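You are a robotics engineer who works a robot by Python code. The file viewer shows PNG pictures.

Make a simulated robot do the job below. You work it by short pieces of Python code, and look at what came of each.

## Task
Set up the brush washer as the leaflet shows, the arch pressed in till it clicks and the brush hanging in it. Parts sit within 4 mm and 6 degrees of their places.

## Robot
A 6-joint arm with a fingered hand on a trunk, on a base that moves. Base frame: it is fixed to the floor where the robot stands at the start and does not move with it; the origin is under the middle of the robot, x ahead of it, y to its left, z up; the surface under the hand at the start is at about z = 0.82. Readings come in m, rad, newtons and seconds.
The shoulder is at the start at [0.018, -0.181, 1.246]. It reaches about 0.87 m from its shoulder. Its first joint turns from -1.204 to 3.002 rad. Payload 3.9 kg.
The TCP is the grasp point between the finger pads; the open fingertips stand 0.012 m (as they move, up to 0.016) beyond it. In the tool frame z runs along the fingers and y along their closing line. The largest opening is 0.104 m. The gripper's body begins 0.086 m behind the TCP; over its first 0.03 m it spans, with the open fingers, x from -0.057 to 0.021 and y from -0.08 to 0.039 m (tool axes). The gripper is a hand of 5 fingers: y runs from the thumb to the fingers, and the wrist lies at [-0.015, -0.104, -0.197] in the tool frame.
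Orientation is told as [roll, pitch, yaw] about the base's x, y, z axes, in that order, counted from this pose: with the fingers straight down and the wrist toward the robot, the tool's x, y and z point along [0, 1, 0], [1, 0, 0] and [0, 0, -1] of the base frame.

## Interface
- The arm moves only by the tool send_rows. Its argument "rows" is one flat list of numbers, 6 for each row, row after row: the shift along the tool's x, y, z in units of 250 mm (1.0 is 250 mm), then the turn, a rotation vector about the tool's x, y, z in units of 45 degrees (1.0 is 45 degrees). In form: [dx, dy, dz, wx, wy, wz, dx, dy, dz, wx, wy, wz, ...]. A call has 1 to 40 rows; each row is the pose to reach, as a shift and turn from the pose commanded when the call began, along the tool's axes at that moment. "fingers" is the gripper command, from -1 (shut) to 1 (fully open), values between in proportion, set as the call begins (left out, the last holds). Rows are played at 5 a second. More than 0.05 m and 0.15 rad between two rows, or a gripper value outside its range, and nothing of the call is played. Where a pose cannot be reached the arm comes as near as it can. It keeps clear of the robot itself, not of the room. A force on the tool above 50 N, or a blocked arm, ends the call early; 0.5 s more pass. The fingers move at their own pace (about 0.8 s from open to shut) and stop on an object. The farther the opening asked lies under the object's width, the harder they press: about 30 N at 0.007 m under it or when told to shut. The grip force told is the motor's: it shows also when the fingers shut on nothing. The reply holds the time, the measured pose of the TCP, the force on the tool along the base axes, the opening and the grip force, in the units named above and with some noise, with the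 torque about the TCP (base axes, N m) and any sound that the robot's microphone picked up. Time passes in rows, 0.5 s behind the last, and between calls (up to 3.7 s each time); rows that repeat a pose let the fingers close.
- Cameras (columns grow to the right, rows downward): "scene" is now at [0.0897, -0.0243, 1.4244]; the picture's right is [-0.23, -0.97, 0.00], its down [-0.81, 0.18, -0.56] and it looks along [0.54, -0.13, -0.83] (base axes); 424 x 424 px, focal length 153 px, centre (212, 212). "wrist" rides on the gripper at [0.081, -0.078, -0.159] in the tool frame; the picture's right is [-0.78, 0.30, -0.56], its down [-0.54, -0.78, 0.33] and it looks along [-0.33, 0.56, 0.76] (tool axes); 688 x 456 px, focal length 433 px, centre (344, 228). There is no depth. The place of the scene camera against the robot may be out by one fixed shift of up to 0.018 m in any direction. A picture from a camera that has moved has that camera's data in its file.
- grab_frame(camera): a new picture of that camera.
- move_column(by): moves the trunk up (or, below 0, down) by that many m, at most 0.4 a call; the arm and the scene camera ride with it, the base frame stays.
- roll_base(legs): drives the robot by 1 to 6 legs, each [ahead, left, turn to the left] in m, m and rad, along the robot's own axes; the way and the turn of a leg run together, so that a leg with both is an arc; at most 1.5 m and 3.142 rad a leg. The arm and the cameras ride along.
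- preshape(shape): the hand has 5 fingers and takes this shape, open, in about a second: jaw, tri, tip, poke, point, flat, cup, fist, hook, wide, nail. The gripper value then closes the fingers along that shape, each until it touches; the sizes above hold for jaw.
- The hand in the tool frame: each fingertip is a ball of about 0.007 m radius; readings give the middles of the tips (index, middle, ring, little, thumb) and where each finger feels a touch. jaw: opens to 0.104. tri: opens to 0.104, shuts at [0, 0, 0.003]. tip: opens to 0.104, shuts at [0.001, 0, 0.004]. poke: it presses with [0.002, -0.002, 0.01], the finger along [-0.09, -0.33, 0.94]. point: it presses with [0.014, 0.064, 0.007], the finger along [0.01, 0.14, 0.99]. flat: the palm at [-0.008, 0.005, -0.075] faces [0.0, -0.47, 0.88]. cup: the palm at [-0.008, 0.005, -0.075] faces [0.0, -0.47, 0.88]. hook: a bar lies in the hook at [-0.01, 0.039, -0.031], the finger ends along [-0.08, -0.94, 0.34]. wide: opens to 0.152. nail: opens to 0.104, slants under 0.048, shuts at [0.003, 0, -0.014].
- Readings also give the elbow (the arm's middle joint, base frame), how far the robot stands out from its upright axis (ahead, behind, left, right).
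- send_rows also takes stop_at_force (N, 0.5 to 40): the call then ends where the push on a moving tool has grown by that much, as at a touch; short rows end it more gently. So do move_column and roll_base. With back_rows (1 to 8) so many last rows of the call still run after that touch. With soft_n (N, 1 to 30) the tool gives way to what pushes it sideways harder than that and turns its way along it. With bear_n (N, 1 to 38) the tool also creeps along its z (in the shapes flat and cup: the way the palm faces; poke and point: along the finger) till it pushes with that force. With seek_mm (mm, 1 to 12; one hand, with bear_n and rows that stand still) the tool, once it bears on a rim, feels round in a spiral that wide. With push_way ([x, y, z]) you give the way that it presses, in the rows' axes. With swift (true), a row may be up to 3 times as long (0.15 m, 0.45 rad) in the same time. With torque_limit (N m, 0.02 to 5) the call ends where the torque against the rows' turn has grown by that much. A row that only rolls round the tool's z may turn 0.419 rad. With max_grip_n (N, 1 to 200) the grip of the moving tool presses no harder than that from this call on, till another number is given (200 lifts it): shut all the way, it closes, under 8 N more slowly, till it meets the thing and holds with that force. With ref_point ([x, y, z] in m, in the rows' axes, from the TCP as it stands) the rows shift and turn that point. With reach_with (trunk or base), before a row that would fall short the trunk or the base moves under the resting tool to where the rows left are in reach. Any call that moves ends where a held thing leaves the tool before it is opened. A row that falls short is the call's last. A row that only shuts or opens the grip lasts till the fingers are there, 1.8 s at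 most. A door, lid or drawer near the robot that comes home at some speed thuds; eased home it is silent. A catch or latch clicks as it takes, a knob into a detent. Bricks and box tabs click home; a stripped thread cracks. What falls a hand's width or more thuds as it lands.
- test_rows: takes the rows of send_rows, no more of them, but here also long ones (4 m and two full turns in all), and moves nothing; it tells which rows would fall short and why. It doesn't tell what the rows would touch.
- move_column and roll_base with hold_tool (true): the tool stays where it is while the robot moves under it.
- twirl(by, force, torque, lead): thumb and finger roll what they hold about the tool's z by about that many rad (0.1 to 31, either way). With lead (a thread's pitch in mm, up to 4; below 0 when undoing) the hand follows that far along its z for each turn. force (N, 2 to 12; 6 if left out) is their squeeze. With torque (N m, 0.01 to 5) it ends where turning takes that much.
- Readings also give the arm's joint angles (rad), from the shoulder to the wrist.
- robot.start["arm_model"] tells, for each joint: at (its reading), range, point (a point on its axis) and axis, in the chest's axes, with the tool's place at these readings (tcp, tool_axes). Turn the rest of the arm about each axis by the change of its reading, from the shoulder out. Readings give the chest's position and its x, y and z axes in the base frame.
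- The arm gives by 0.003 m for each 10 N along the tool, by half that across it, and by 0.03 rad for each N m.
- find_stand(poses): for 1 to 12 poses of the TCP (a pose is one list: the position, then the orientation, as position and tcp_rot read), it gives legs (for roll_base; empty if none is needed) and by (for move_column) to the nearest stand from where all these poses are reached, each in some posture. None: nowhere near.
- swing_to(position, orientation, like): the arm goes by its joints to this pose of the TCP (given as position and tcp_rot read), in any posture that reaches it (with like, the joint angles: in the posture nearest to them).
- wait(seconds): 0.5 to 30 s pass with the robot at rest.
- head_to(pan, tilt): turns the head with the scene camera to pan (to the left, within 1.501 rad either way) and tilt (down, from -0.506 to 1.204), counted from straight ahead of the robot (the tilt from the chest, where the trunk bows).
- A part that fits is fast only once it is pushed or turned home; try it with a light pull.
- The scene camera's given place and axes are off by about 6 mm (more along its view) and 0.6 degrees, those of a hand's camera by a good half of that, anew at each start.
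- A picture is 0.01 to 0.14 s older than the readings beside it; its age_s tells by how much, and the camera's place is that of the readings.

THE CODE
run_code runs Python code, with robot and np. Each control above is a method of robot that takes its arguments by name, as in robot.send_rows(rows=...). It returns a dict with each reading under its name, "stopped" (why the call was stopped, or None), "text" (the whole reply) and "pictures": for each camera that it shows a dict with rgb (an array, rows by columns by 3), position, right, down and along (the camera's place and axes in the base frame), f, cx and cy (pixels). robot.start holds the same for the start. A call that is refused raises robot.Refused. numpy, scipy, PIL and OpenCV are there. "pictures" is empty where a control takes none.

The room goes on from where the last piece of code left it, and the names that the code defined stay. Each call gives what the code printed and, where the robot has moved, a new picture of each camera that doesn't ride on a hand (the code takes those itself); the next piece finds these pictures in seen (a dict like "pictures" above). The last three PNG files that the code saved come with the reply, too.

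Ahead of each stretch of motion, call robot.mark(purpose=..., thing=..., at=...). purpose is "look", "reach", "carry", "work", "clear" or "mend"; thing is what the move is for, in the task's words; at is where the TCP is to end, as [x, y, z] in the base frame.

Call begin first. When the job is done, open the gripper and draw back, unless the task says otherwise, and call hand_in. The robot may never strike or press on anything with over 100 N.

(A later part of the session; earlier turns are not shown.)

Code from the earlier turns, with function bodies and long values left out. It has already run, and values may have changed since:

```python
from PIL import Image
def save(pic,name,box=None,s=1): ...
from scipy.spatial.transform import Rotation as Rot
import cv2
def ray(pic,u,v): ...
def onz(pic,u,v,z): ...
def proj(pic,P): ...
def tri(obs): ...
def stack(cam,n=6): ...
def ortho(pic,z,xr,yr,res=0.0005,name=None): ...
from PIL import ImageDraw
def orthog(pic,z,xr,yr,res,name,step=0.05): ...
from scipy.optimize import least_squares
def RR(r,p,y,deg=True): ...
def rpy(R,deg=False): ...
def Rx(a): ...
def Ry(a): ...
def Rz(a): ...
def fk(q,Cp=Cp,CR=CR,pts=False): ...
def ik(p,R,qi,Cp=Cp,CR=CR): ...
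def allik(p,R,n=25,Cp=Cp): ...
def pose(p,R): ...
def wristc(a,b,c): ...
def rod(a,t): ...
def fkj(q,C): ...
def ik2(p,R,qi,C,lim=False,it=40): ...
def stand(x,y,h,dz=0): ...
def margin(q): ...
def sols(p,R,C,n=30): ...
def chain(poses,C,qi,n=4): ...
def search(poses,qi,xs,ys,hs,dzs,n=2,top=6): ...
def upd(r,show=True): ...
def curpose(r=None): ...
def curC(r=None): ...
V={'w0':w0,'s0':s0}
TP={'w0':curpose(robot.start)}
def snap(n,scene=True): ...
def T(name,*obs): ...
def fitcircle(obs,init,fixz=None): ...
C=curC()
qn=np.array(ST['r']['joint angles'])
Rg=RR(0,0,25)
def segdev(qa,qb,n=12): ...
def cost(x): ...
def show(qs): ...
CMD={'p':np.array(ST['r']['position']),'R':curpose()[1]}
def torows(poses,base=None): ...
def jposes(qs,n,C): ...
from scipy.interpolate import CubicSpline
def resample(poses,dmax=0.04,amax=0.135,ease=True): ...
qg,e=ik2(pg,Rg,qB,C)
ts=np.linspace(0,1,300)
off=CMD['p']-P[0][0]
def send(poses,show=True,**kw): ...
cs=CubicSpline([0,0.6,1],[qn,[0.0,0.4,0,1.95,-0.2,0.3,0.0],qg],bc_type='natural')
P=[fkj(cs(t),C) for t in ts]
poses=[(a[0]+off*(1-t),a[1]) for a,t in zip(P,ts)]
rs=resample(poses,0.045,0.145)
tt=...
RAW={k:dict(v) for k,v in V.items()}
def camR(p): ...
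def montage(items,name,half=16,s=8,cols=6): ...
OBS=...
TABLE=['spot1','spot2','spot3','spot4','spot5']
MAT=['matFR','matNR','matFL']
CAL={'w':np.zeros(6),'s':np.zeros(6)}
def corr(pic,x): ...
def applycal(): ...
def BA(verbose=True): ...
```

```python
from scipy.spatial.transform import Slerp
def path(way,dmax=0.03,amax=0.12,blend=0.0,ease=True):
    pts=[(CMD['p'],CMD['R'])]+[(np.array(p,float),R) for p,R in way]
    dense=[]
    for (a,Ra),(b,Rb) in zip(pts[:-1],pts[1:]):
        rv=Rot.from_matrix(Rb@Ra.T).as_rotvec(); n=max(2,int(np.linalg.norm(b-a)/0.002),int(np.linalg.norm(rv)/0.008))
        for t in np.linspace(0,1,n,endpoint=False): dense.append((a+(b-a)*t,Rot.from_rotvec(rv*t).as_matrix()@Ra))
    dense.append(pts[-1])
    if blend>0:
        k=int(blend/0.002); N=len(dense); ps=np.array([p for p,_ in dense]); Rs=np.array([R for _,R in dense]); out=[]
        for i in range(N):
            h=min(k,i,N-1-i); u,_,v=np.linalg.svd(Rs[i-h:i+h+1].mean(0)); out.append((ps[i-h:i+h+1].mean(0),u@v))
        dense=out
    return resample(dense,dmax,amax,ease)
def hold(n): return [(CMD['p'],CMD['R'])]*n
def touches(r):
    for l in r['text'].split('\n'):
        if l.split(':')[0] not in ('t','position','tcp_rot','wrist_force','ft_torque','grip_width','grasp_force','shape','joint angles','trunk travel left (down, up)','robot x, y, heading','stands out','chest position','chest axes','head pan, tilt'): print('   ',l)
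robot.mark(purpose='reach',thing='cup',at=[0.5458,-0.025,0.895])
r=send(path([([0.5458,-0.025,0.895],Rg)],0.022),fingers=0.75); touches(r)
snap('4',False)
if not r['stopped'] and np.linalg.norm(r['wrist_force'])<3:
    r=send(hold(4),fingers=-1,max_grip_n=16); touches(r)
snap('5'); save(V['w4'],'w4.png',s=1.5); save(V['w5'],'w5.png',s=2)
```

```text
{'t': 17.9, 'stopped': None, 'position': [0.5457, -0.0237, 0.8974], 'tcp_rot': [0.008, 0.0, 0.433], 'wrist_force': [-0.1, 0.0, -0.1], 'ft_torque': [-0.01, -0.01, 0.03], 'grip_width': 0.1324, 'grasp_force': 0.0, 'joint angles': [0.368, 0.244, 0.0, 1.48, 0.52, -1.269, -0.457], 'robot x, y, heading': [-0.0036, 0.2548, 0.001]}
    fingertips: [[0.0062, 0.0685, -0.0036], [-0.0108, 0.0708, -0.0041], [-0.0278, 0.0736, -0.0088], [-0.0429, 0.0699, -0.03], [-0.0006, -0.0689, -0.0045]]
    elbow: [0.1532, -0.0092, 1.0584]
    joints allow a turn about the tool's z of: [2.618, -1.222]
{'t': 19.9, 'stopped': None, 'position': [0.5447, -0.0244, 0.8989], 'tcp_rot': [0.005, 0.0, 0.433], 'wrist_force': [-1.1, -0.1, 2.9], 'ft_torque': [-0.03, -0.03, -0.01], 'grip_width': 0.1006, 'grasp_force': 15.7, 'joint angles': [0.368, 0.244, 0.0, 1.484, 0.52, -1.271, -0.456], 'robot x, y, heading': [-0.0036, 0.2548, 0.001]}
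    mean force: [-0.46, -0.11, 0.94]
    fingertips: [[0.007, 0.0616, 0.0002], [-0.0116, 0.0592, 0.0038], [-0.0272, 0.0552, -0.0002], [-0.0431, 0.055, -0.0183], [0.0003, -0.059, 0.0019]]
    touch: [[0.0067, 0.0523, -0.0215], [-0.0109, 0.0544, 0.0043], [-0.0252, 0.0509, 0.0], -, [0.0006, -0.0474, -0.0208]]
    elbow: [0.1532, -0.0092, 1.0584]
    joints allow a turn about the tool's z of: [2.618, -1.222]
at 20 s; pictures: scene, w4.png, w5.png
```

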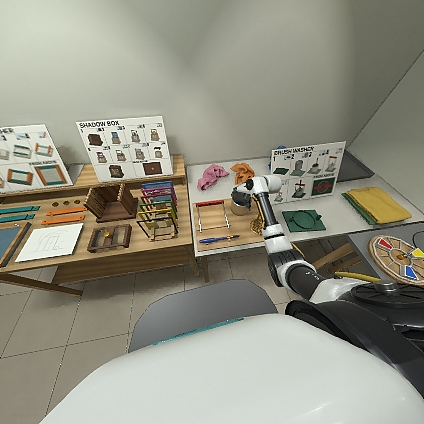

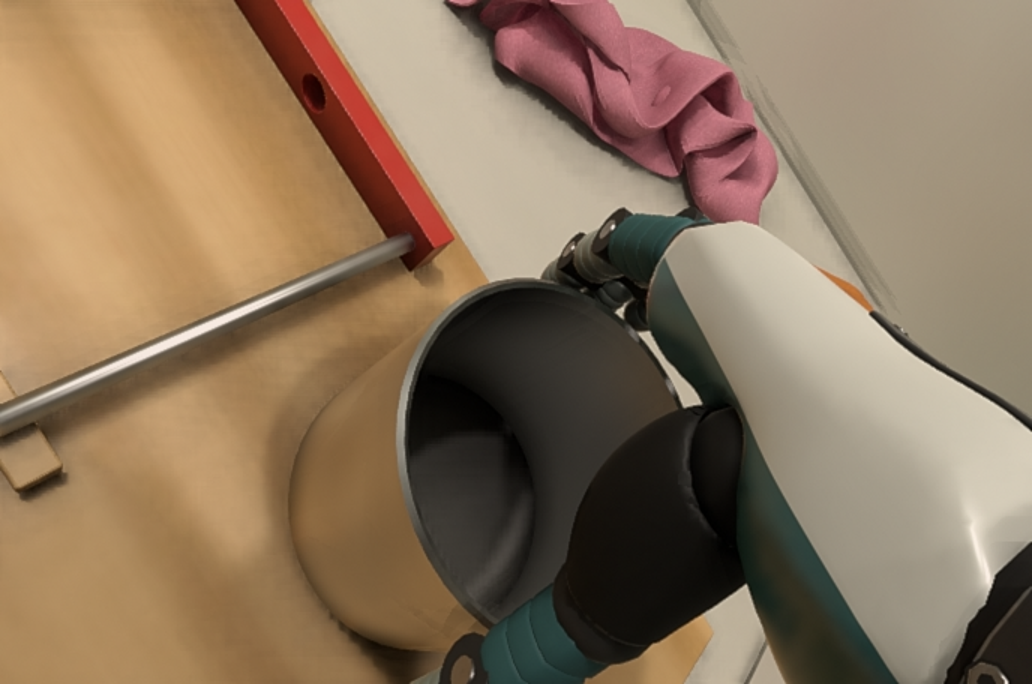

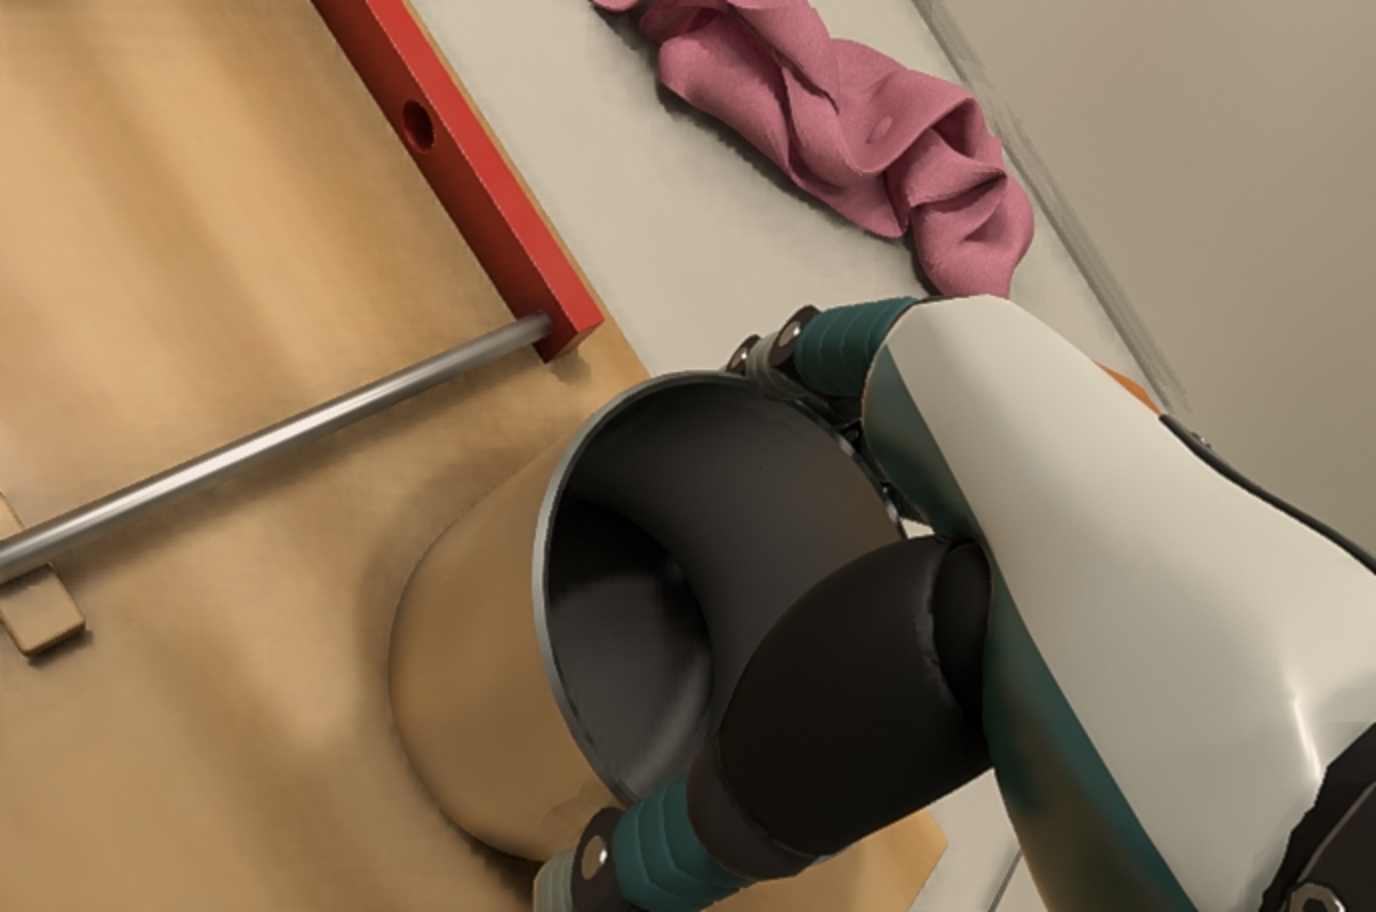

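```python
applycal()
def orthos(keys,z,xr,yr,res,name,step=0.02,circles=(),pts=()):
    ims=[]
    for k in keys:
        im=Image.fromarray(ortho(V[k],z,xr,yr,res)); d=ImageDraw.Draw(im)
        for x in np.arange(np.ceil(xr[0]/step)*step,xr[1],step):
            r=(xr[1]-x)/res; d.line([(0,r),(8,r)],fill=(0,255,255)); d.text((10,r-5),'%.3f'%x,fill=(255,0,0))
        for y in np.arange(np.ceil(yr[0]/step)*step,yr[1],step):
            c=(yr[1]-y)/res; d.line([(c,0),(c,8)],fill=(0,255,255)); d.text((c-15,10),'%.3f'%y,fill=(255,0,0))
        for x,y,rr in circles:
            for a in np.arange(0,6.28,0.1):
                c=(yr[1]-y-rr*np.sin(a))/res; r=(xr[1]-x-rr*np.cos(a))/res; d.ellipse([c-1,r-1,c+1,r+1],fill=(255,255,0))
        for x,y in pts:
            c=(yr[1]-y)/res; r=(xr[1]-x)/res; d.ellipse([c-2,r-2,c+2,r+2],fill=(255,0,255))
        ims.append(im)
    out=Image.new('RGB',(sum(i.width for i in ims),ims[0].height)); x=0
    for i in ims: out.paste(i,(x,0)); x+=i.width
    out.save(name)
orthos(['w0','w1'],0.835,(0.32,0.49),(-0.42,-0.23),0.00025,'a.png')
orthos(['w2','w1'],0.835,(0.32,0.49),(-0.42,-0.23),0.00025,'b.png')
```

```text
at 20 s; pictures: a.png, b.png
```

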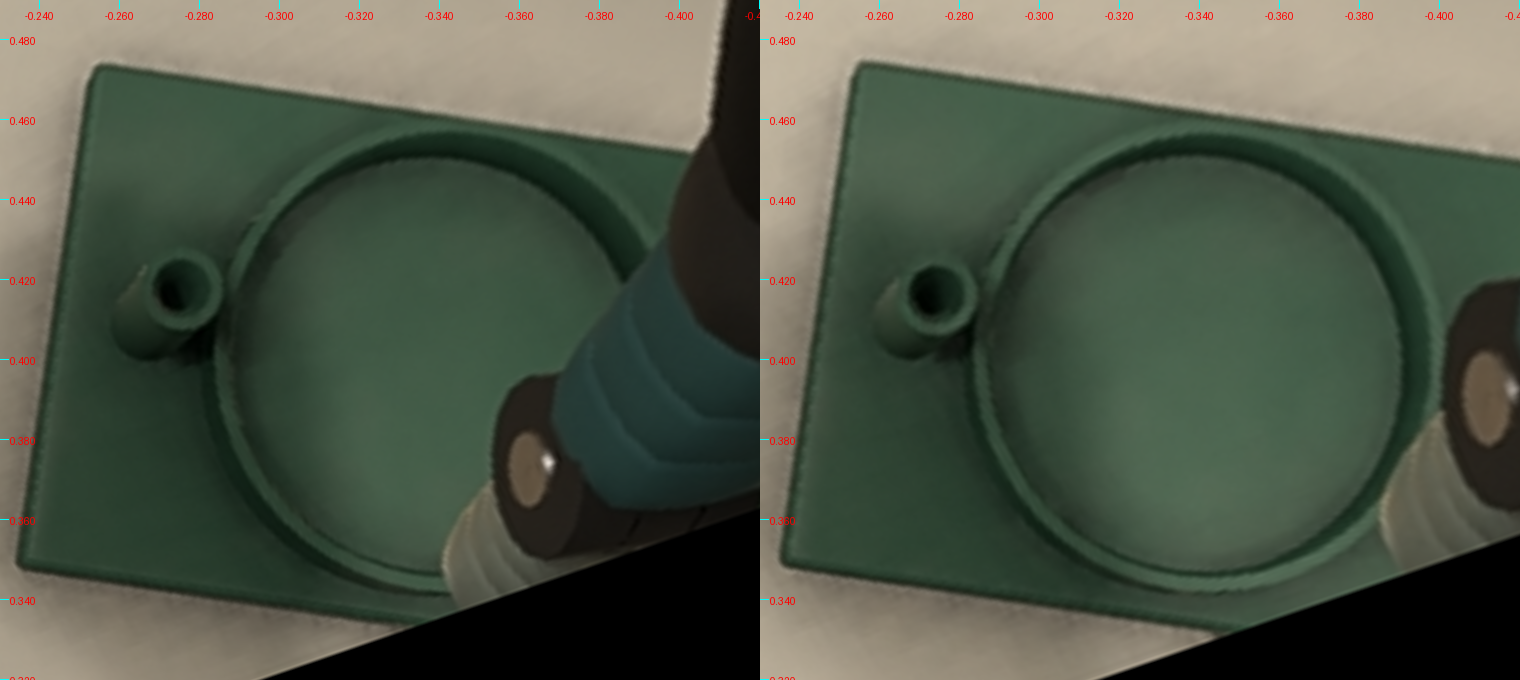

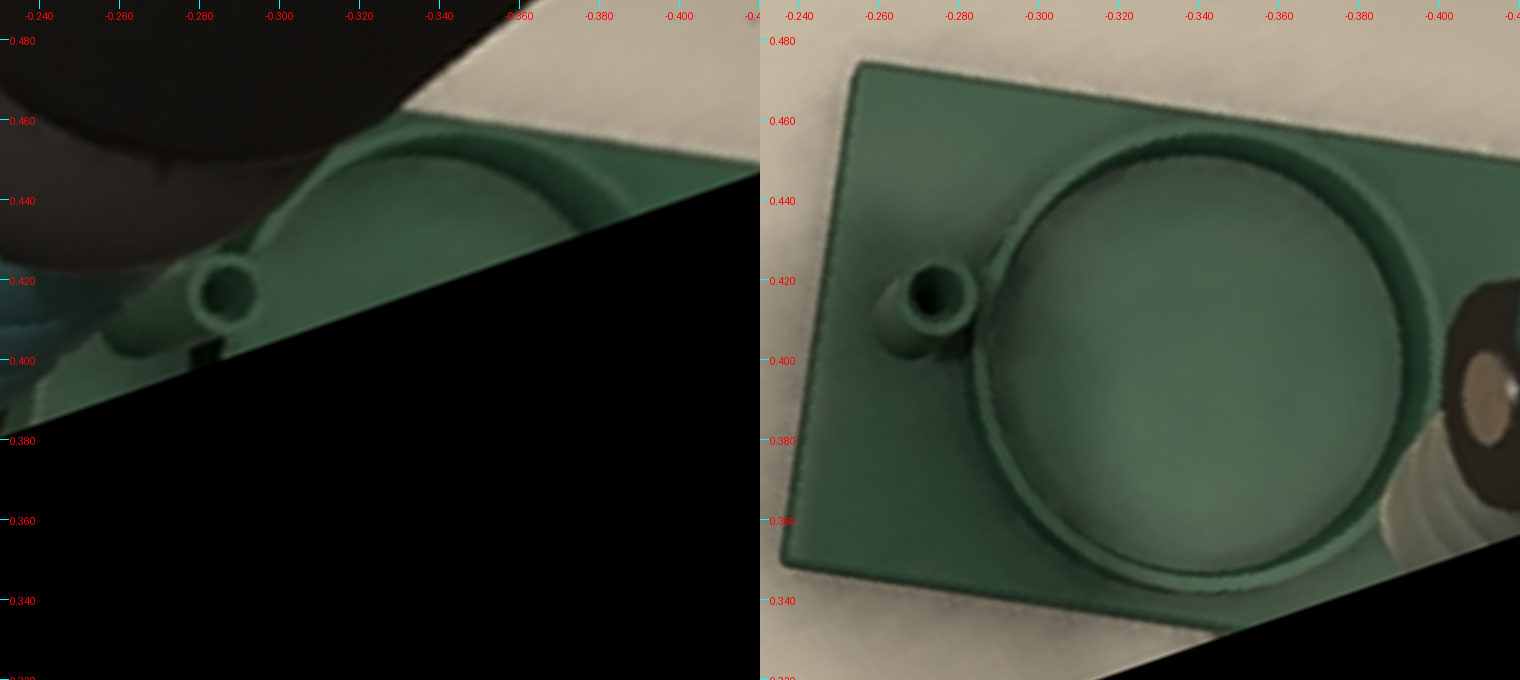

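```python
# nominal camera mount in the tool frame, averaged, gives a low-noise TCP pose from each wrist picture
def mount():
    ks=[k for k in TP]
    t=np.mean([TP[k][1].T@(RAW[k]['position']-TP[k][0]) for k in ks],0)
    u,_,v=np.linalg.svd(np.mean([TP[k][1].T@camR(RAW[k]) for k in ks],0)); return t,u@v
def tcpof(k):
    if k not in RAW: RAW[k]=dict(V[k])
    t,M=mount(); R=camR(RAW[k])@M.T; return RAW[k]['position']-R@t,R
print(mount()[0],tcpof('w5')[0],rpy(tcpof('w5')[1],True))
ring=np.array([0.4006,-0.3422])
tx=Rg[:,0];ty=Rg[:,1]
tgt=np.r_[ring,0.935]+0.004*tx-0.003*ty
way=[([0.543,-0.026,1.0],Rg),([0.51,-0.06,1.045],Rg),([0.44,-0.17,1.045],Rg),(np.r_[tgt[:2],1.0],Rg),(tgt,Rg)]
ps=path(way,0.028,blend=0.03); print(len(ps))
tt=robot.test_rows(rows=torows(ps))['text']; print(tt)
if tt.startswith('every'):
    robot.mark(purpose='carry',thing='cup',at=[float(tgt[0]),float(tgt[1]),0.896])
    r=send(ps+[ps[-1]]); touches(r); snap('6'); applycal(); save(V['w6'],'w6.png',s=2); save(V['s6'],'a.png',(265,160,355,240),12)
```

```text
[ 0.0807 -0.079  -0.1579] [ 0.546  -0.0252  0.8984] [ 0.2826 -0.0469 24.9366]
20
every row is in reach
fingertips at the last pose, as now bent (base frame): [[0.449, -0.307, 0.937], [0.454, -0.324, 0.933], [0.459, -0.341, 0.937], [0.464, -0.355, 0.955], [0.343, -0.364, 0.935]]
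{'t': 24.5, 'stopped': None, 'position': [0.3962, -0.3402, 0.9365], 'tcp_rot': [0.002, 0.001, 0.437], 'wrist_force': [0.1, 0.8, -2.7], 'ft_torque': [0.03, 0.0, 0.01], 'grip_width': 0.108, 'grasp_force': 15.9, 'joint angles': [0.04, 1.14, 0.0, 1.25, 1.63, -1.021, -0.887], 'robot x, y, heading': [-0.0036, 0.2548, 0.001]}
    fingertips: [[0.0062, 0.0606, 0.0006], [-0.011, 0.0578, 0.004], [-0.0282, 0.0554, 0.0009], [-0.0431, 0.055, -0.0183], [-0.0002, -0.0609, 0.0007]]
    touch: [[0.0063, 0.052, -0.0201], [-0.0104, 0.0529, 0.0041], [-0.0253, 0.0494, 0.0016], -, [0.0008, -0.0476, -0.0204]]
    elbow: [0.0471, -0.2294, 1.2106]
    joints allow a turn about the tool's z of: [3.142, -0.524]
at 24 s; pictures: scene, w6.png, a.png
```

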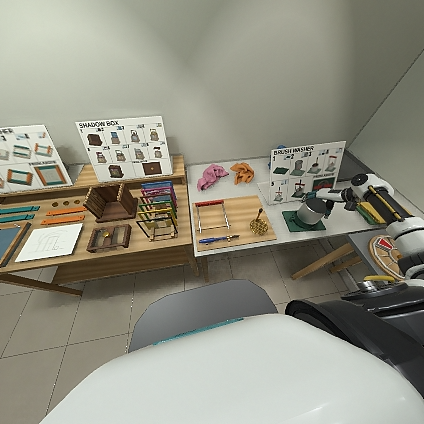

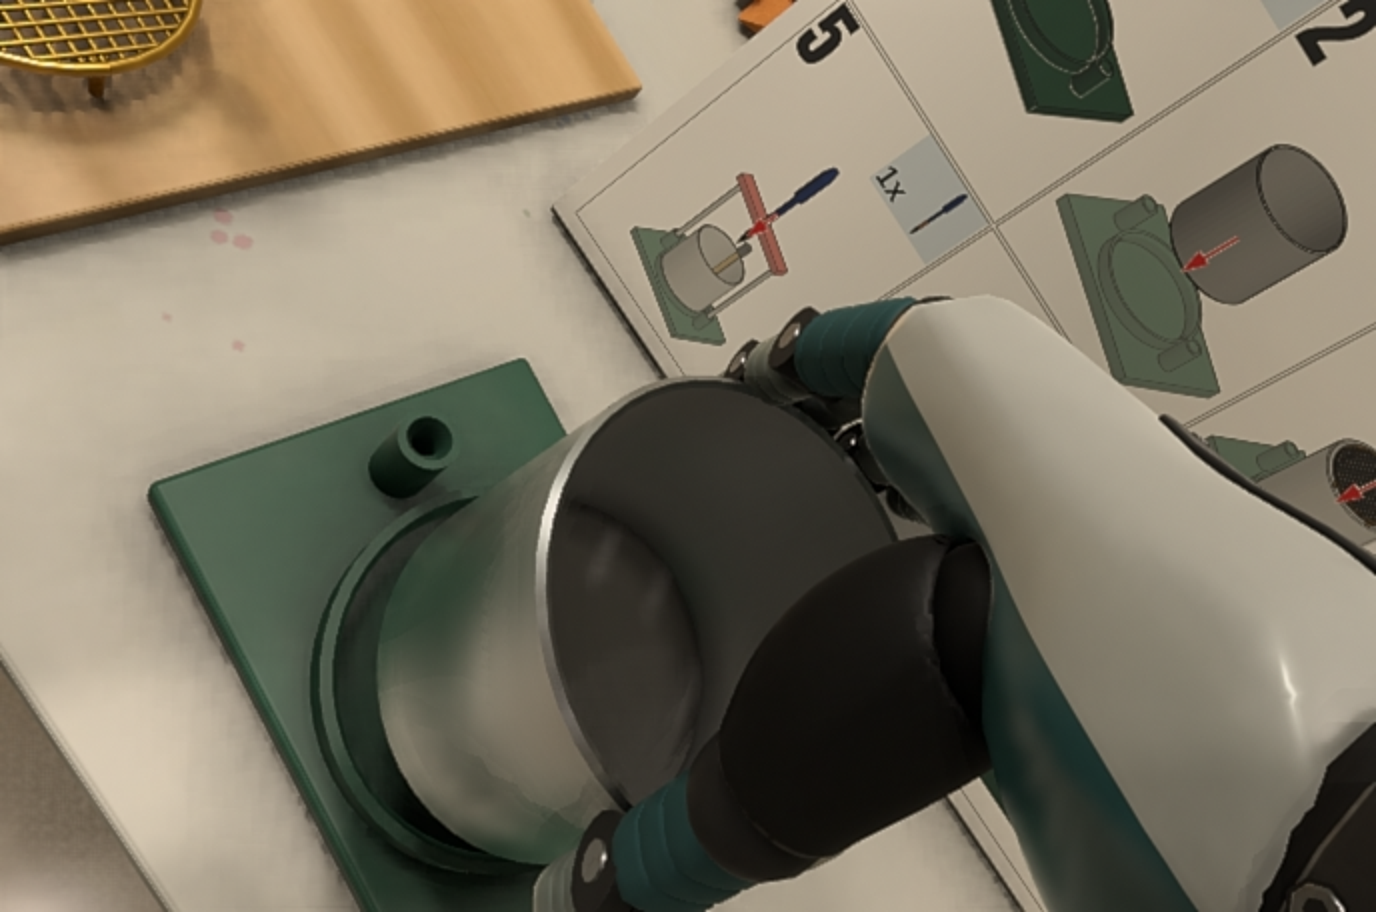

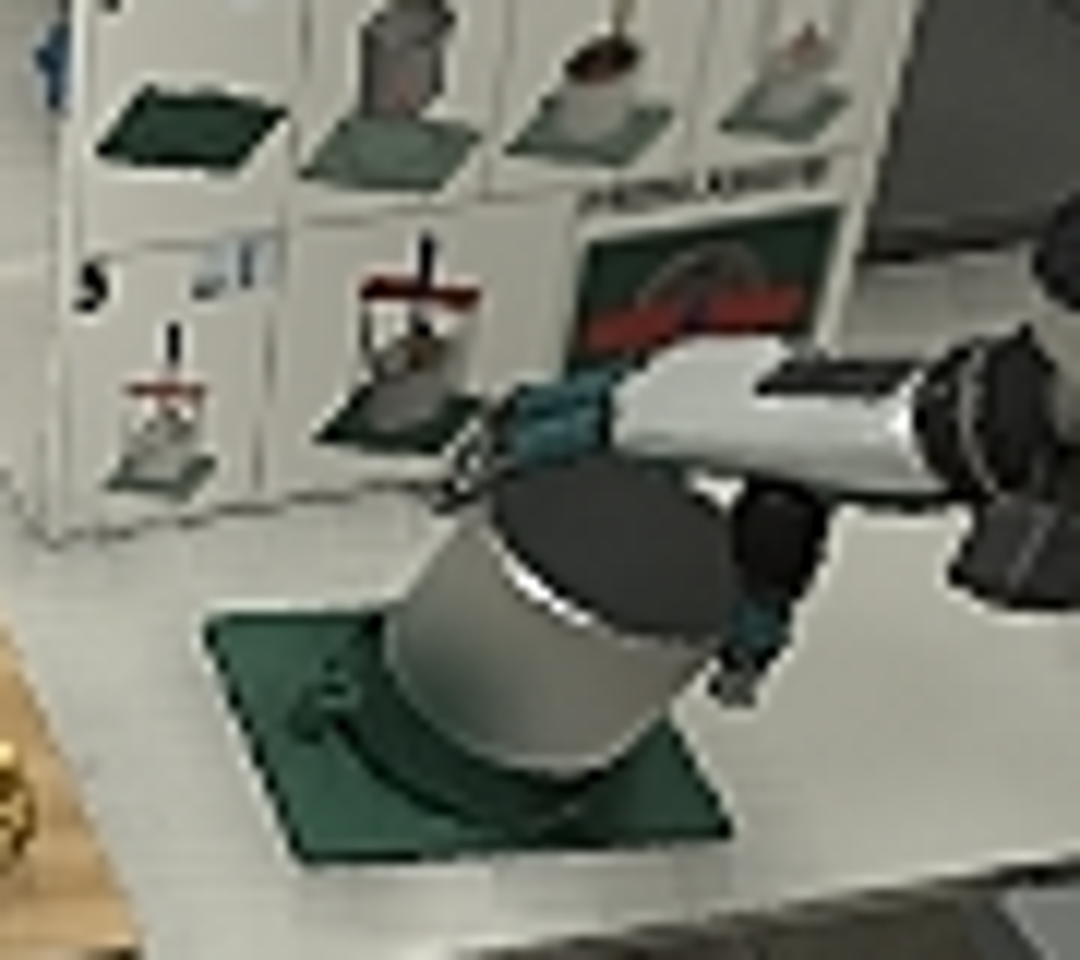

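```python
OBS['matFR']['w6']=(641,88); OBS['matFR']['w5']=(947,843)
OBS['sockL']['w6']=(428,438); OBS['spot3']['w6']=(527,213); OBS['spot4']['w6']=(237,346); OBS['spot5']['w6']=(167,317)
OBS['barTR']['w5']=(603,319); OBS['barUR']['w5']=(577,334); OBS['hole']['w5']=(419,125); OBS['railR']['w5']=(85,621); OBS['railR2']['w5']=(27,653)
OBS['baseNL']={'w0':(316,777),'w1':(272,788),'w6':(152,488)}
OBS['baseFL']={'w0':(490,546),'w1':(426,588),'w6':(524,359)}
montage([(n,k,u/2,v/2) for n,o in OBS.items() for k,(u,v) in o.items() if k in('w5','w6') or n.startswith('base')],'m.png',half=12,s=8,cols=8)
from scipy.ndimage import map_coordinates,gaussian_filter
def edgesearch(pic,P3,rng=3,closed=False):
    uv=proj(pic,P3); t=np.gradient(uv,axis=0); t/=np.linalg.norm(t,axis=1)[:,None]; n=np.stack([t[:,1],-t[:,0]],1)
    s=np.arange(-rng,rng+0.01,0.1); Q=uv[:,None,:]+n[:,None,:]*s[None,:,None]
    img=np.asarray(pic['rgb'],float)
    pr=np.stack([map_coordinates(gaussian_filter(img[...,c],0.6),[Q[...,1]-0.5,Q[...,0]-0.5],order=3,mode='nearest') for c in range(3)],-1)
    g=np.linalg.norm(np.gradient(pr,axis=1),axis=2)*10; j=g.argmax(1)
    return uv+n*s[j][:,None],n,g.max(1)*((j>0)&(j<len(s)-1))
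def circ(c,R,rad,a0,a1,n=20):
    a=np.radians(np.linspace(a0,a1,n)); return c+rad*(np.outer(np.cos(a),R[:,0])+np.outer(np.sin(a),R[:,1]))
def overlay(k,curves,name,box=None,s=2,col=(0,255,255)):
    im=Image.fromarray(np.asarray(V[k]['rgb']).astype(np.uint8)); box=box or (0,0,im.width,im.height)
    im=im.crop(box); im=im.resize((int(im.width*s),int(im.height*s)),Image.BICUBIC); d=ImageDraw.Draw(im)
    for c in curves:
        for u,v in (np.atleast_2d(proj(V[k],c))-box[:2])*s: d.ellipse([u-1.2,v-1.2,u+1.2,v+1.2],fill=col)
    im.save(name)
def ptdist(pic,pts,curve):
    uv=proj(pic,curve); out=[]
    for p in np.array(pts)/2:
        i=np.argmin(np.linalg.norm(uv-p,axis=1)); i=min(max(i,1),len(uv)-2); t=uv[i+1]-uv[i-1]; t/=np.linalg.norm(t)
        out.append((p-uv[i])@[t[1],-t[0]])
    return out
save(V['w6'],'a.png',(140,170,460,450),4); save(V['w5'],'b.png',(140,170,460,450),4)
```

```text
at 24 s; pictures: m.png, a.png, b.png
```

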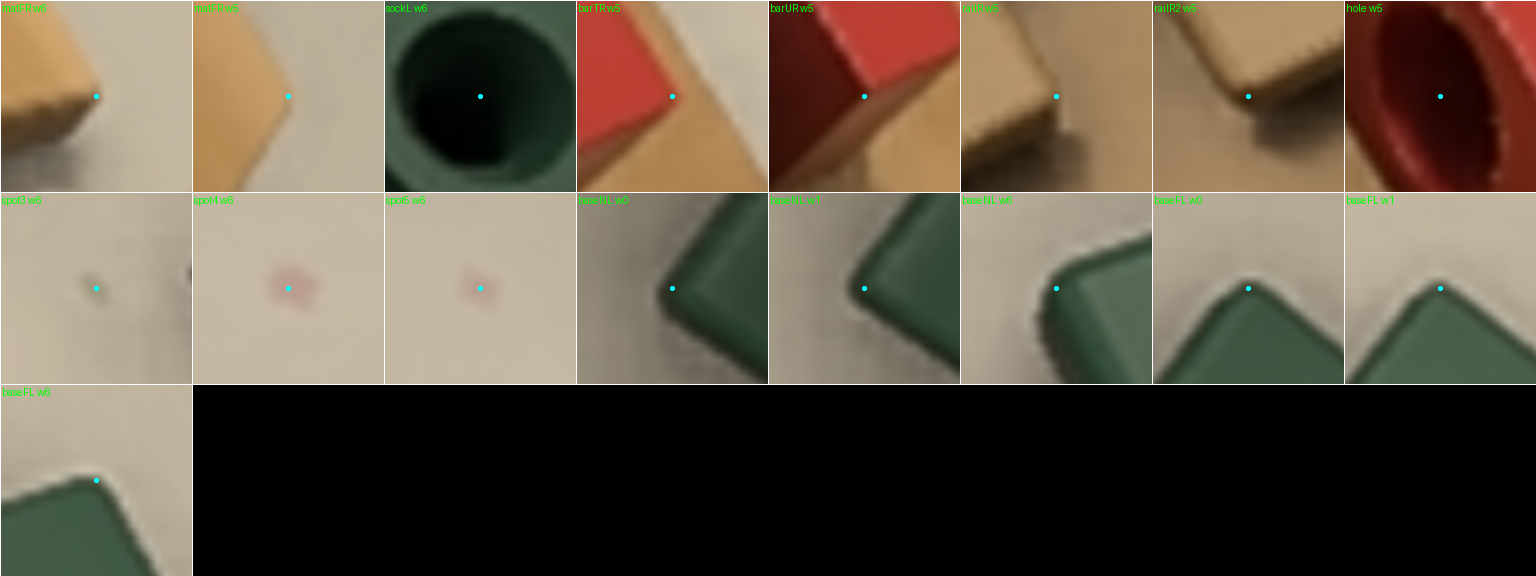

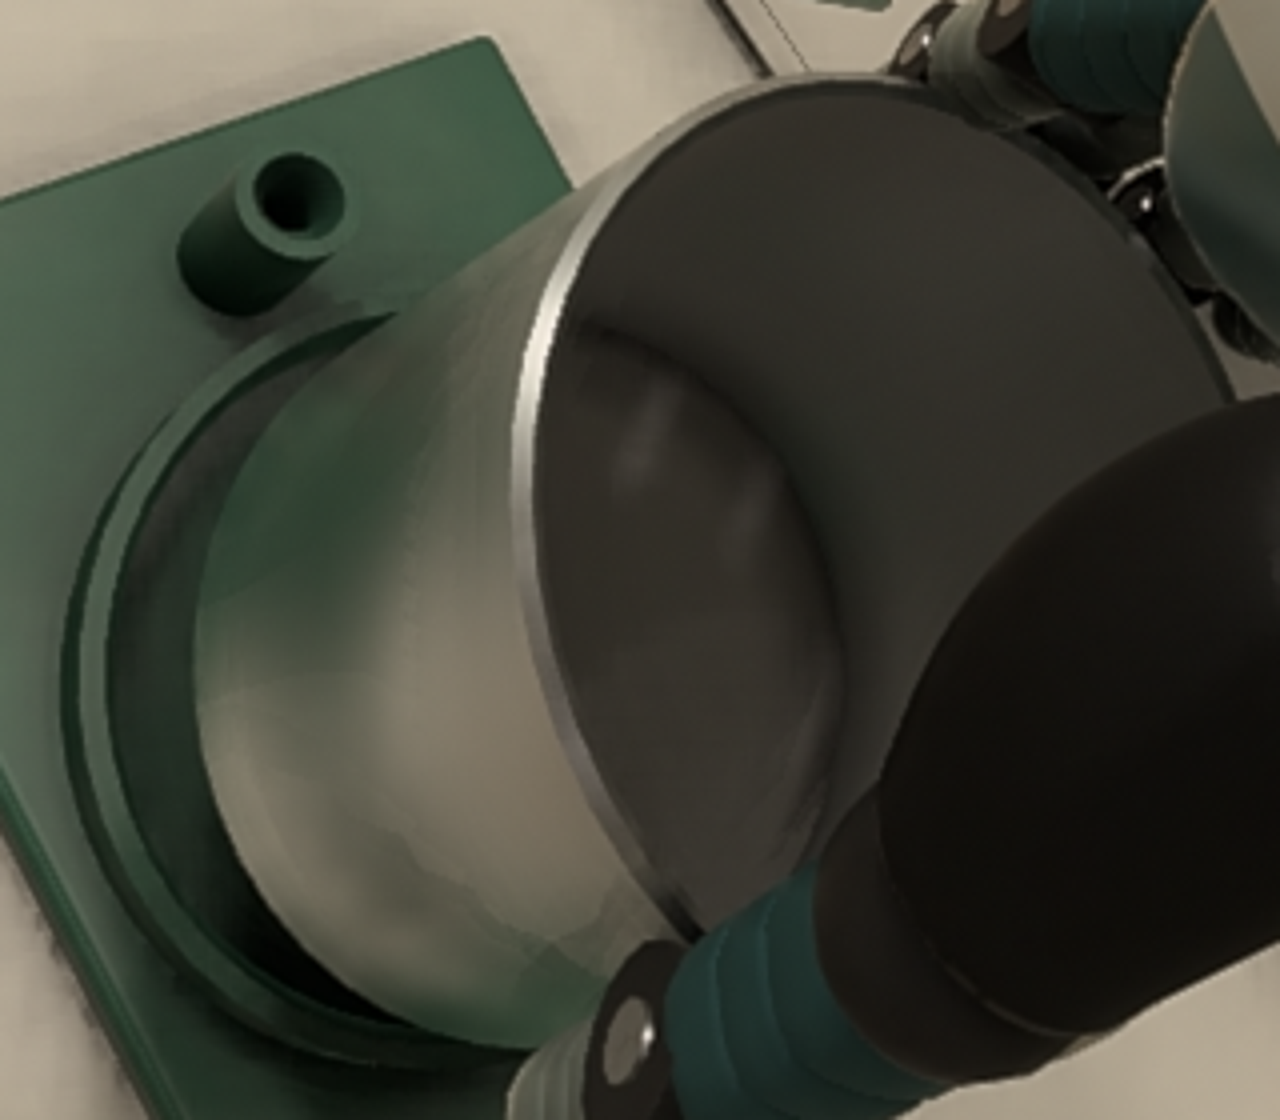

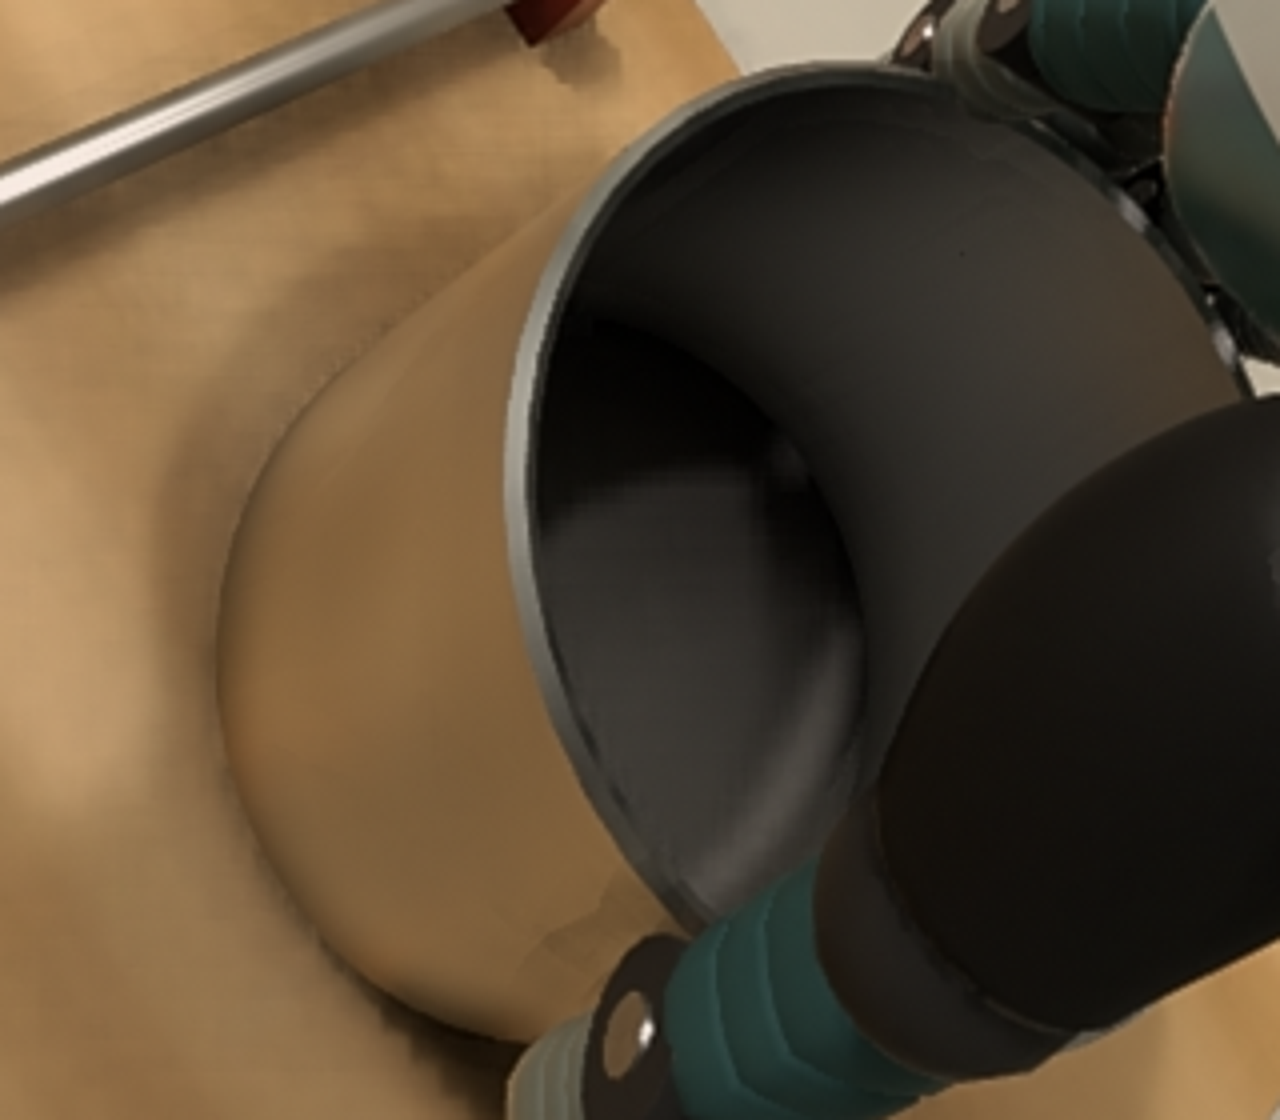

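```python
OBS['matFR']['w6']=(642,87.5); OBS['matFR']['w5']=(948.5,845); OBS['sockL']['w6']=(429.5,437.7); OBS['spot4']['w6']=(238.3,346); OBS['spot3']['w6']=(526.5,213); OBS['spot5']['w6']=(166.5,317)
OBS['barTR']['w5']=(605,319.7); OBS['barUR']['w5']=(579,333.3); OBS['hole']['w5']=(418.5,125); OBS['railR']['w5']=(85.5,622); OBS['railR2']['w5']=(26,654)
OBS.pop('baseNL');OBS.pop('baseFL')
PP=BA()
cv=lambda pts:[(280+u/2,340+v/2) for u,v in pts]
rim5=cv([(504,470),(523,330),(580,210),(660,122),(760,68),(830,60),(515,590),(555,735),(620,855),(1243,375),(1160,227)])
bot5=cv([(218,650),(238,520),(290,420),(235,780),(300,915),(400,1003),(500,1040)])
rim6=cv([(511,470),(530,330),(590,210),(665,130),(770,76),(830,72),(520,590),(560,745),(625,862),(1235,390)])
bot6=cv([(193,650),(213,520),(270,415),(213,790),(285,930),(390,1015),(500,1048)])
side5=cv([(400,325),(500,248)]); side6=cv([(430,295),(540,215)])
ring6o=cv([(80,650),(105,520),(165,420),(230,362),(100,800),(170,935),(260,1010)])
ring6i=cv([(107,650),(130,520),(200,415),(290,350),(128,800),(190,915),(290,995)])
def cupres(k,x,rim,bot,rad,H):
    R=Rot.from_rotvec([x[3],x[4],0]).as_matrix(); c=x[:3]
    return ptdist(V[k],rim,circ(c+R[:,2]*H,R,rad+0.0003,0,360,720))+ptdist(V[k],bot,circ(c,R,rad,0,360,720))
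s=least_squares(lambda x:cupres('w5',np.r_[x[:2],PP['matFR'][2],0,0],rim5,bot5,x[2],x[3]),[0.5475,-0.0286,0.051,0.092],diff_step=1e-4); print('cup5',s.x,np.abs(s.fun).max())
rad,H=s.x[2:]
s5=least_squares(lambda x:cupres('w5',x,rim5,bot5,rad,H),[0.5475,-0.0286,0.825,0.001,0.001],x_scale=0.01); print('cup5 free',s5.x,np.abs(s5.fun).max())
s6=least_squares(lambda x:cupres('w6',x,rim6,bot6,rad,H),[0.40,-0.342,0.862,0.001,0.001],x_scale=0.01); print('cup6',s6.x,np.degrees(s6.x[3:]),np.abs(s6.fun).max())
def o2(k,pts,z=0.835):
    out=[]
    for c,r_ in pts:
        out.append(tuple(2*proj(Vold[k],[0.49-r_*0.00025,-0.23-c*0.00025,z])))
    return out
for z in (0.832,0.835,0.838):
    print(z,fitcircle([('w6',ring6o)],[0.4,-0.34,z,0.058],z),fitcircle([('w6',ring6i)],[0.4,-0.34,z,0.055],z))
overlay('w6',[circ(np.r_[ring,0.835],np.eye(3),0.0586,0,360,90)],'a.png',(140,170,460,450),4)
orthos(['w6','w1'],0.835,(0.32,0.49),(-0.42,-0.23),0.00025,'b.png',circles=[(*ring,0.0586)])
print(tcpof('w6'),CMD['p'])
```

```text
cal [-0.0026  0.0014 -0.0026 -0.0005  0.007  -0.0081  0.     -0.     -0.     -0.      0.     -0.      0.8172  0.8288] 
sd [0.0024 0.0016 0.0032 0.0013 0.0023 0.0011 0.009  0.009  0.009  0.007  0.007  0.007  0.0041 0.0042] rms 2.169784598548119
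matFR [ 0.6249 -0.172   0.8287] [0.0013 0.0011 0.0042] [1.  0.3 0.5 1.4 1.8]
matNR [ 0.3277 -0.1531  0.8288] [0.0011 0.001  0.0042] [0.5 1.3]
knob [ 0.4416 -0.0855  0.9444] [0.0013 0.001  0.0041] [1.1 1.6 0.3]
sockL [ 0.4092 -0.2697  0.8623] [0.0011 0.001  0.0041] [0.5 0.4 0.4 0.1]
matFL [0.6481 0.225  0.8289] [0.0013 0.0014 0.0042] [0.9 0.3]
barTL [0.6214 0.2082 0.8554] [0.0012 0.0012 0.0042] [0.2 0.2]
barUL [0.61   0.2085 0.8554] [0.0012 0.0012 0.0042] [0.5 0.2]
barTR [0.6138 0.0462 0.8523] [0.002  0.0011 0.0046] [0.3 1.4 2.9]
barUR [0.6038 0.0468 0.8502] [0.002  0.0011 0.0046] [0.3 1.2 3. ]
pink [0.7346 0.1719 0.8218] [0.0027 0.0016 0.005 ] [0.4 0.3]
orange [ 0.7521 -0.0671  0.8166] [0.002  0.0012 0.0044] [0.2 0.6 0.5]
spot1 [ 0.7927 -0.0193  0.8172] [0.0011 0.0012 0.0041] [0.5 0.2 0.7]
spot2 [ 0.7697 -0.0443  0.8172] [0.0011 0.0012 0.0041] [0.3 0.3 0.7]
railR [0.4635 0.0475 0.8264] [0.0012 0.001  0.0044] [0.6 4.9 0.6]
railR2 [0.4518 0.0477 0.8281] [0.0011 0.001  0.0043] [0.4 4.6 0.4]
hole [0.6094 0.1289 0.8385] [0.0017 0.0012 0.0042] [0.3 2.  2.2]
spot3 [ 0.5287 -0.204   0.8173] [0.001  0.0011 0.0041] [1.  0.3 0.7 0.1]
spot4 [ 0.3972 -0.2084  0.8172] [0.001  0.0011 0.0041] [1.  0.4 0.1]
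spot5 [ 0.3846 -0.1916  0.8172] [0.001  0.0011 0.0041] [1.  0.5 0.1]
cup5 [ 0.5507 -0.0321  0.0526  0.0875] 1.2925110090973115
cup5 free [ 0.5506 -0.0321  0.8286  0.      0.0014] 1.1303019161667598
cup6 [ 0.3988 -0.3446  0.8664  0.028   0.0279] [1.6036 1.6005] 0.9301658387651552
0.832 (array([ 0.4028, -0.3419,  0.832 ,  0.0595]), np.float64(0.00034917066415293685)) (array([ 0.4027, -0.3417,  0.832 ,  0.0559]), np.float64(0.0005070115739274281))
0.835 (array([ 0.4015, -0.3414,  0.835 ,  0.0588]), np.float64(0.0003452067272926504)) (array([ 0.4014, -0.3413, -0.1528,  0.0553]), np.float64(0.0005012394964060071))
0.838 (array([ 0.4002, -0.3409,  0.838 ,  0.0581]), np.float64(0.00034122180556347276)) (array([ 0.4001, -0.3408,  0.838 ,  0.0546]), np.float64(0.000495464481368918))
(array([ 0.3968, -0.3394,  0.9373]), array([[-0.4221,  0.9065, -0.0022],
       [ 0.9065,  0.4221,  0.0011],
       [ 0.002 , -0.0015, -1.    ]])) [ 0.3962 -0.3398  0.935 ]
at 24 s; pictures: a.png, b.png
```

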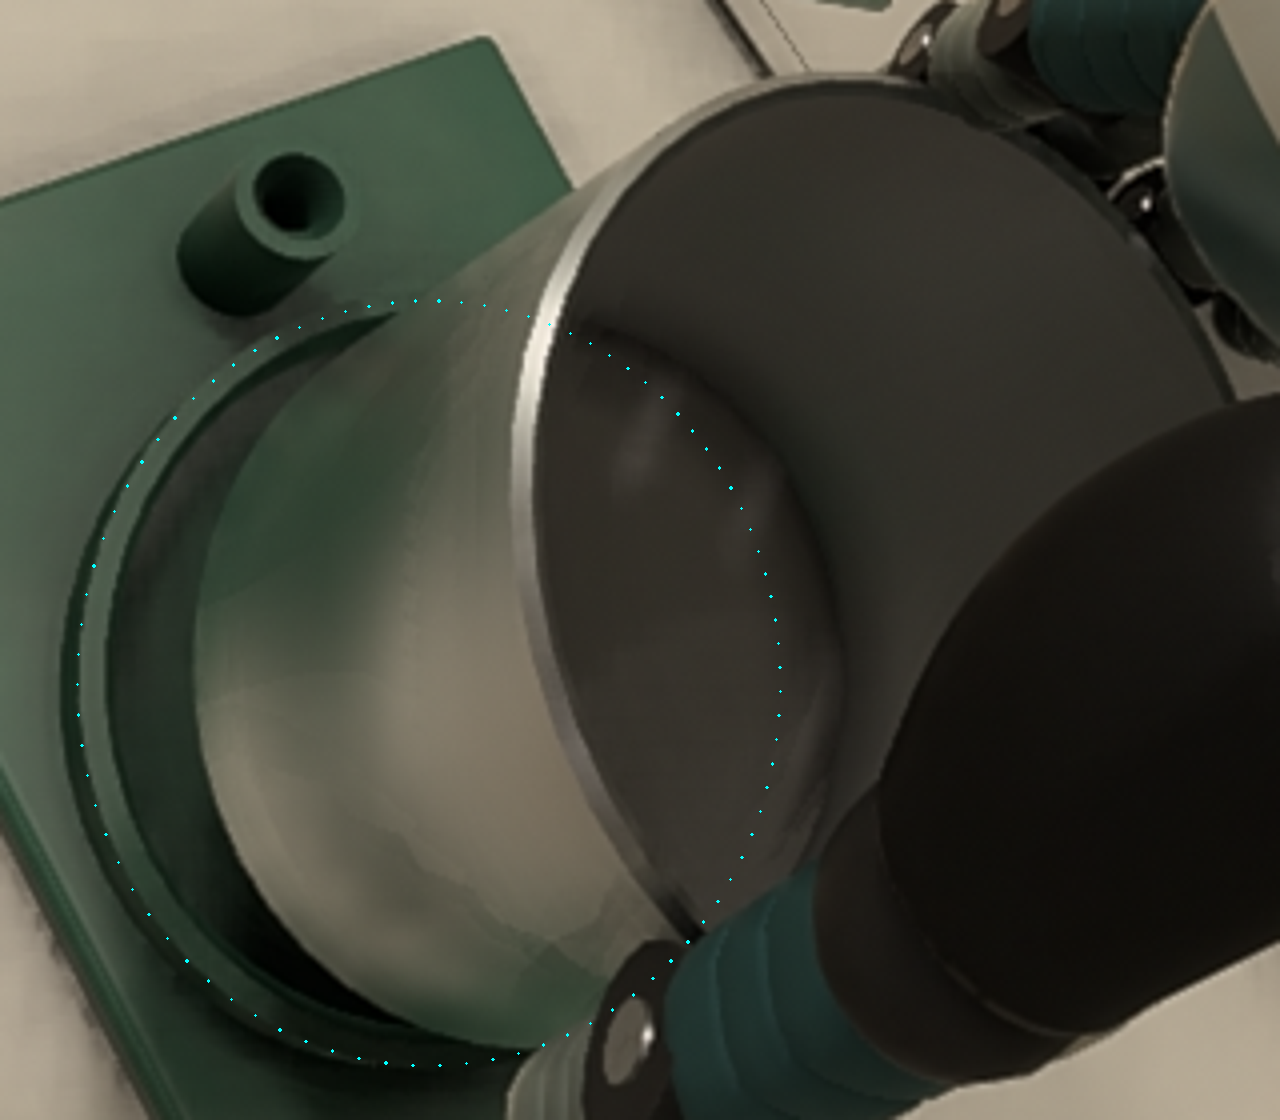

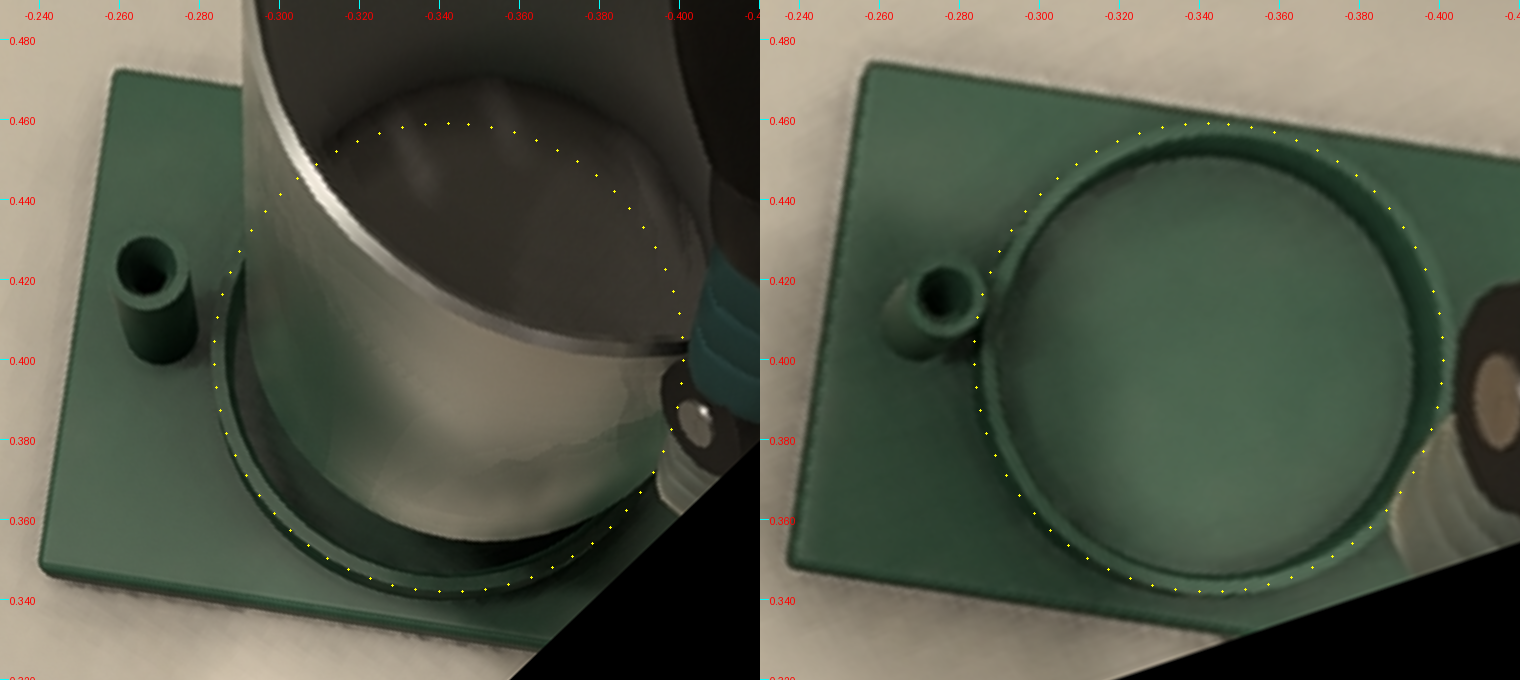

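```python
for k in ('w3','w4','w5','w6'): print(k,RAW[k]['position'],RAW[k]['along'],RAW[k]['right'],RAW[k]['age_s'],tcpof(k)[0],TP[k][0])
O5={n:o.pop('w5') for n,o in OBS.items() if 'w5' in o}
CAL['w'][:]=0;applycal()
PP=BA()
for n,(u,v) in O5.items(): print(n,proj(V['w5'],PP[n])-[u/2,v/2], proj(V['w4'],PP[n]))
montage([(n,k,*proj(V[k],PP[n])) for k in('w4','w5') for n in O5],'m.png',half=12,s=8,cols=6)
```

```text
w3 [0.4408 0.0152 1.1606] [ 0.6437 -0.0648 -0.7626] [ 0.5973 -0.5804  0.5536] 0.12 [ 0.5461 -0.024   1.0022] [ 0.5456 -0.0242  1.0019]
w4 [0.4408 0.0146 1.0562] [ 0.6414 -0.0631 -0.7647] [ 0.5986 -0.5824  0.55  ] 0.128 [ 0.5456 -0.0242  0.8974] [ 0.5457 -0.0237  0.8974]
w5 [0.4406 0.0139 1.0567] [ 0.6438 -0.0647 -0.7624] [ 0.5968 -0.5812  0.5532] 0.104 [ 0.546  -0.0253  0.8983] [ 0.5447 -0.0244  0.8989]
w6 [ 0.2916 -0.2997  1.0956] [ 0.6431 -0.0672 -0.7628] [ 0.5975 -0.5789  0.5548] 0.105 [ 0.3968 -0.3394  0.9373] [ 0.3962 -0.3402  0.9365]
cal [-0.0009 -0.0013 -0.0001 -0.0008 -0.0027 -0.0101 -0.     -0.     -0.     -0.     -0.     -0.      0.8153  0.8237] 
sd [0.0015 0.0011 0.0017 0.0014 0.0016 0.001  0.009  0.009  0.009  0.007  0.007  0.007  0.0022 0.0024] rms 0.6942480154490852
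matFR [ 0.6281 -0.1683  0.8236] [0.001  0.0009 0.0023] [0.5 0.4 0.1 0.3]
matNR [ 0.3293 -0.151   0.8237] [0.0007 0.0009 0.0024] [0.3 0.3]
knob [ 0.4441 -0.0833  0.9425] [0.0009 0.0009 0.0023] [0.6 1.  0.3]
sockL [ 0.4117 -0.2673  0.86  ] [0.0008 0.0008 0.0023] [0.1 0.7 0.6 0.1]
matFL [0.6508 0.2304 0.8238] [0.0009 0.0011 0.0024] [1.4 0.3]
barTL [0.6232 0.2123 0.8523] [0.001  0.0011 0.0026] [0.2 0.2]
barUL [0.6117 0.2126 0.8525] [0.0011 0.0011 0.0027] [0.5 0.2]
barTR [0.6163 0.0503 0.8488] [0.002  0.0009 0.0039] [0.5 0.2]
barUR [0.6058 0.0507 0.8469] [0.0018 0.0008 0.0038] [0.2 0.1]
pink [0.7378 0.1768 0.8166] [0.0026 0.0014 0.0036] [0.4 0.3]
orange [ 0.752  -0.0628  0.8152] [0.0016 0.0009 0.0026] [0.2 0.2 0. ]
spot1 [ 0.7925 -0.0149  0.8153] [0.001  0.0009 0.0022] [0.6 0.2 0.3]
spot2 [ 0.7697 -0.0399  0.8153] [0.0009 0.0009 0.0022] [0.4 0.1 0.2]
railR [0.4623 0.0507 0.8305] [0.0007 0.0008 0.0027] [0. 0.]
railR2 [0.451  0.0509 0.8322] [0.0007 0.0008 0.0029] [0.8 0.2]
hole [0.6085 0.1323 0.8388] [0.0012 0.001  0.003 ] [0.1 0.1]
spot3 [ 0.5302 -0.2007  0.8153] [0.0007 0.0008 0.0022] [0.5 0.2 0.1 0.2]
spot4 [ 0.3988 -0.2057  0.8153] [0.0007 0.0008 0.0022] [0.3 0.1 0.2]
spot5 [ 0.3861 -0.1889  0.8153] [0.0007 0.0009 0.0022] [0.2 0.3 0.2]
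matFR [-5.7894 -1.6197] [471.3413 421.6329]
barTR [-5.5806 -1.1802] [299.2522 159.1863]
barUR [-5.9476 -0.797 ] [285.8975 166.417 ]
railR [-9.9906  0.0925] [ 35.8138 312.3718]
railR2 [-10.0018  -0.4459] [  6.1911 327.9074]
hole [-5.7316 -1.9094] [205.7002  61.1924]
at 24 s; pictures: m.png
```

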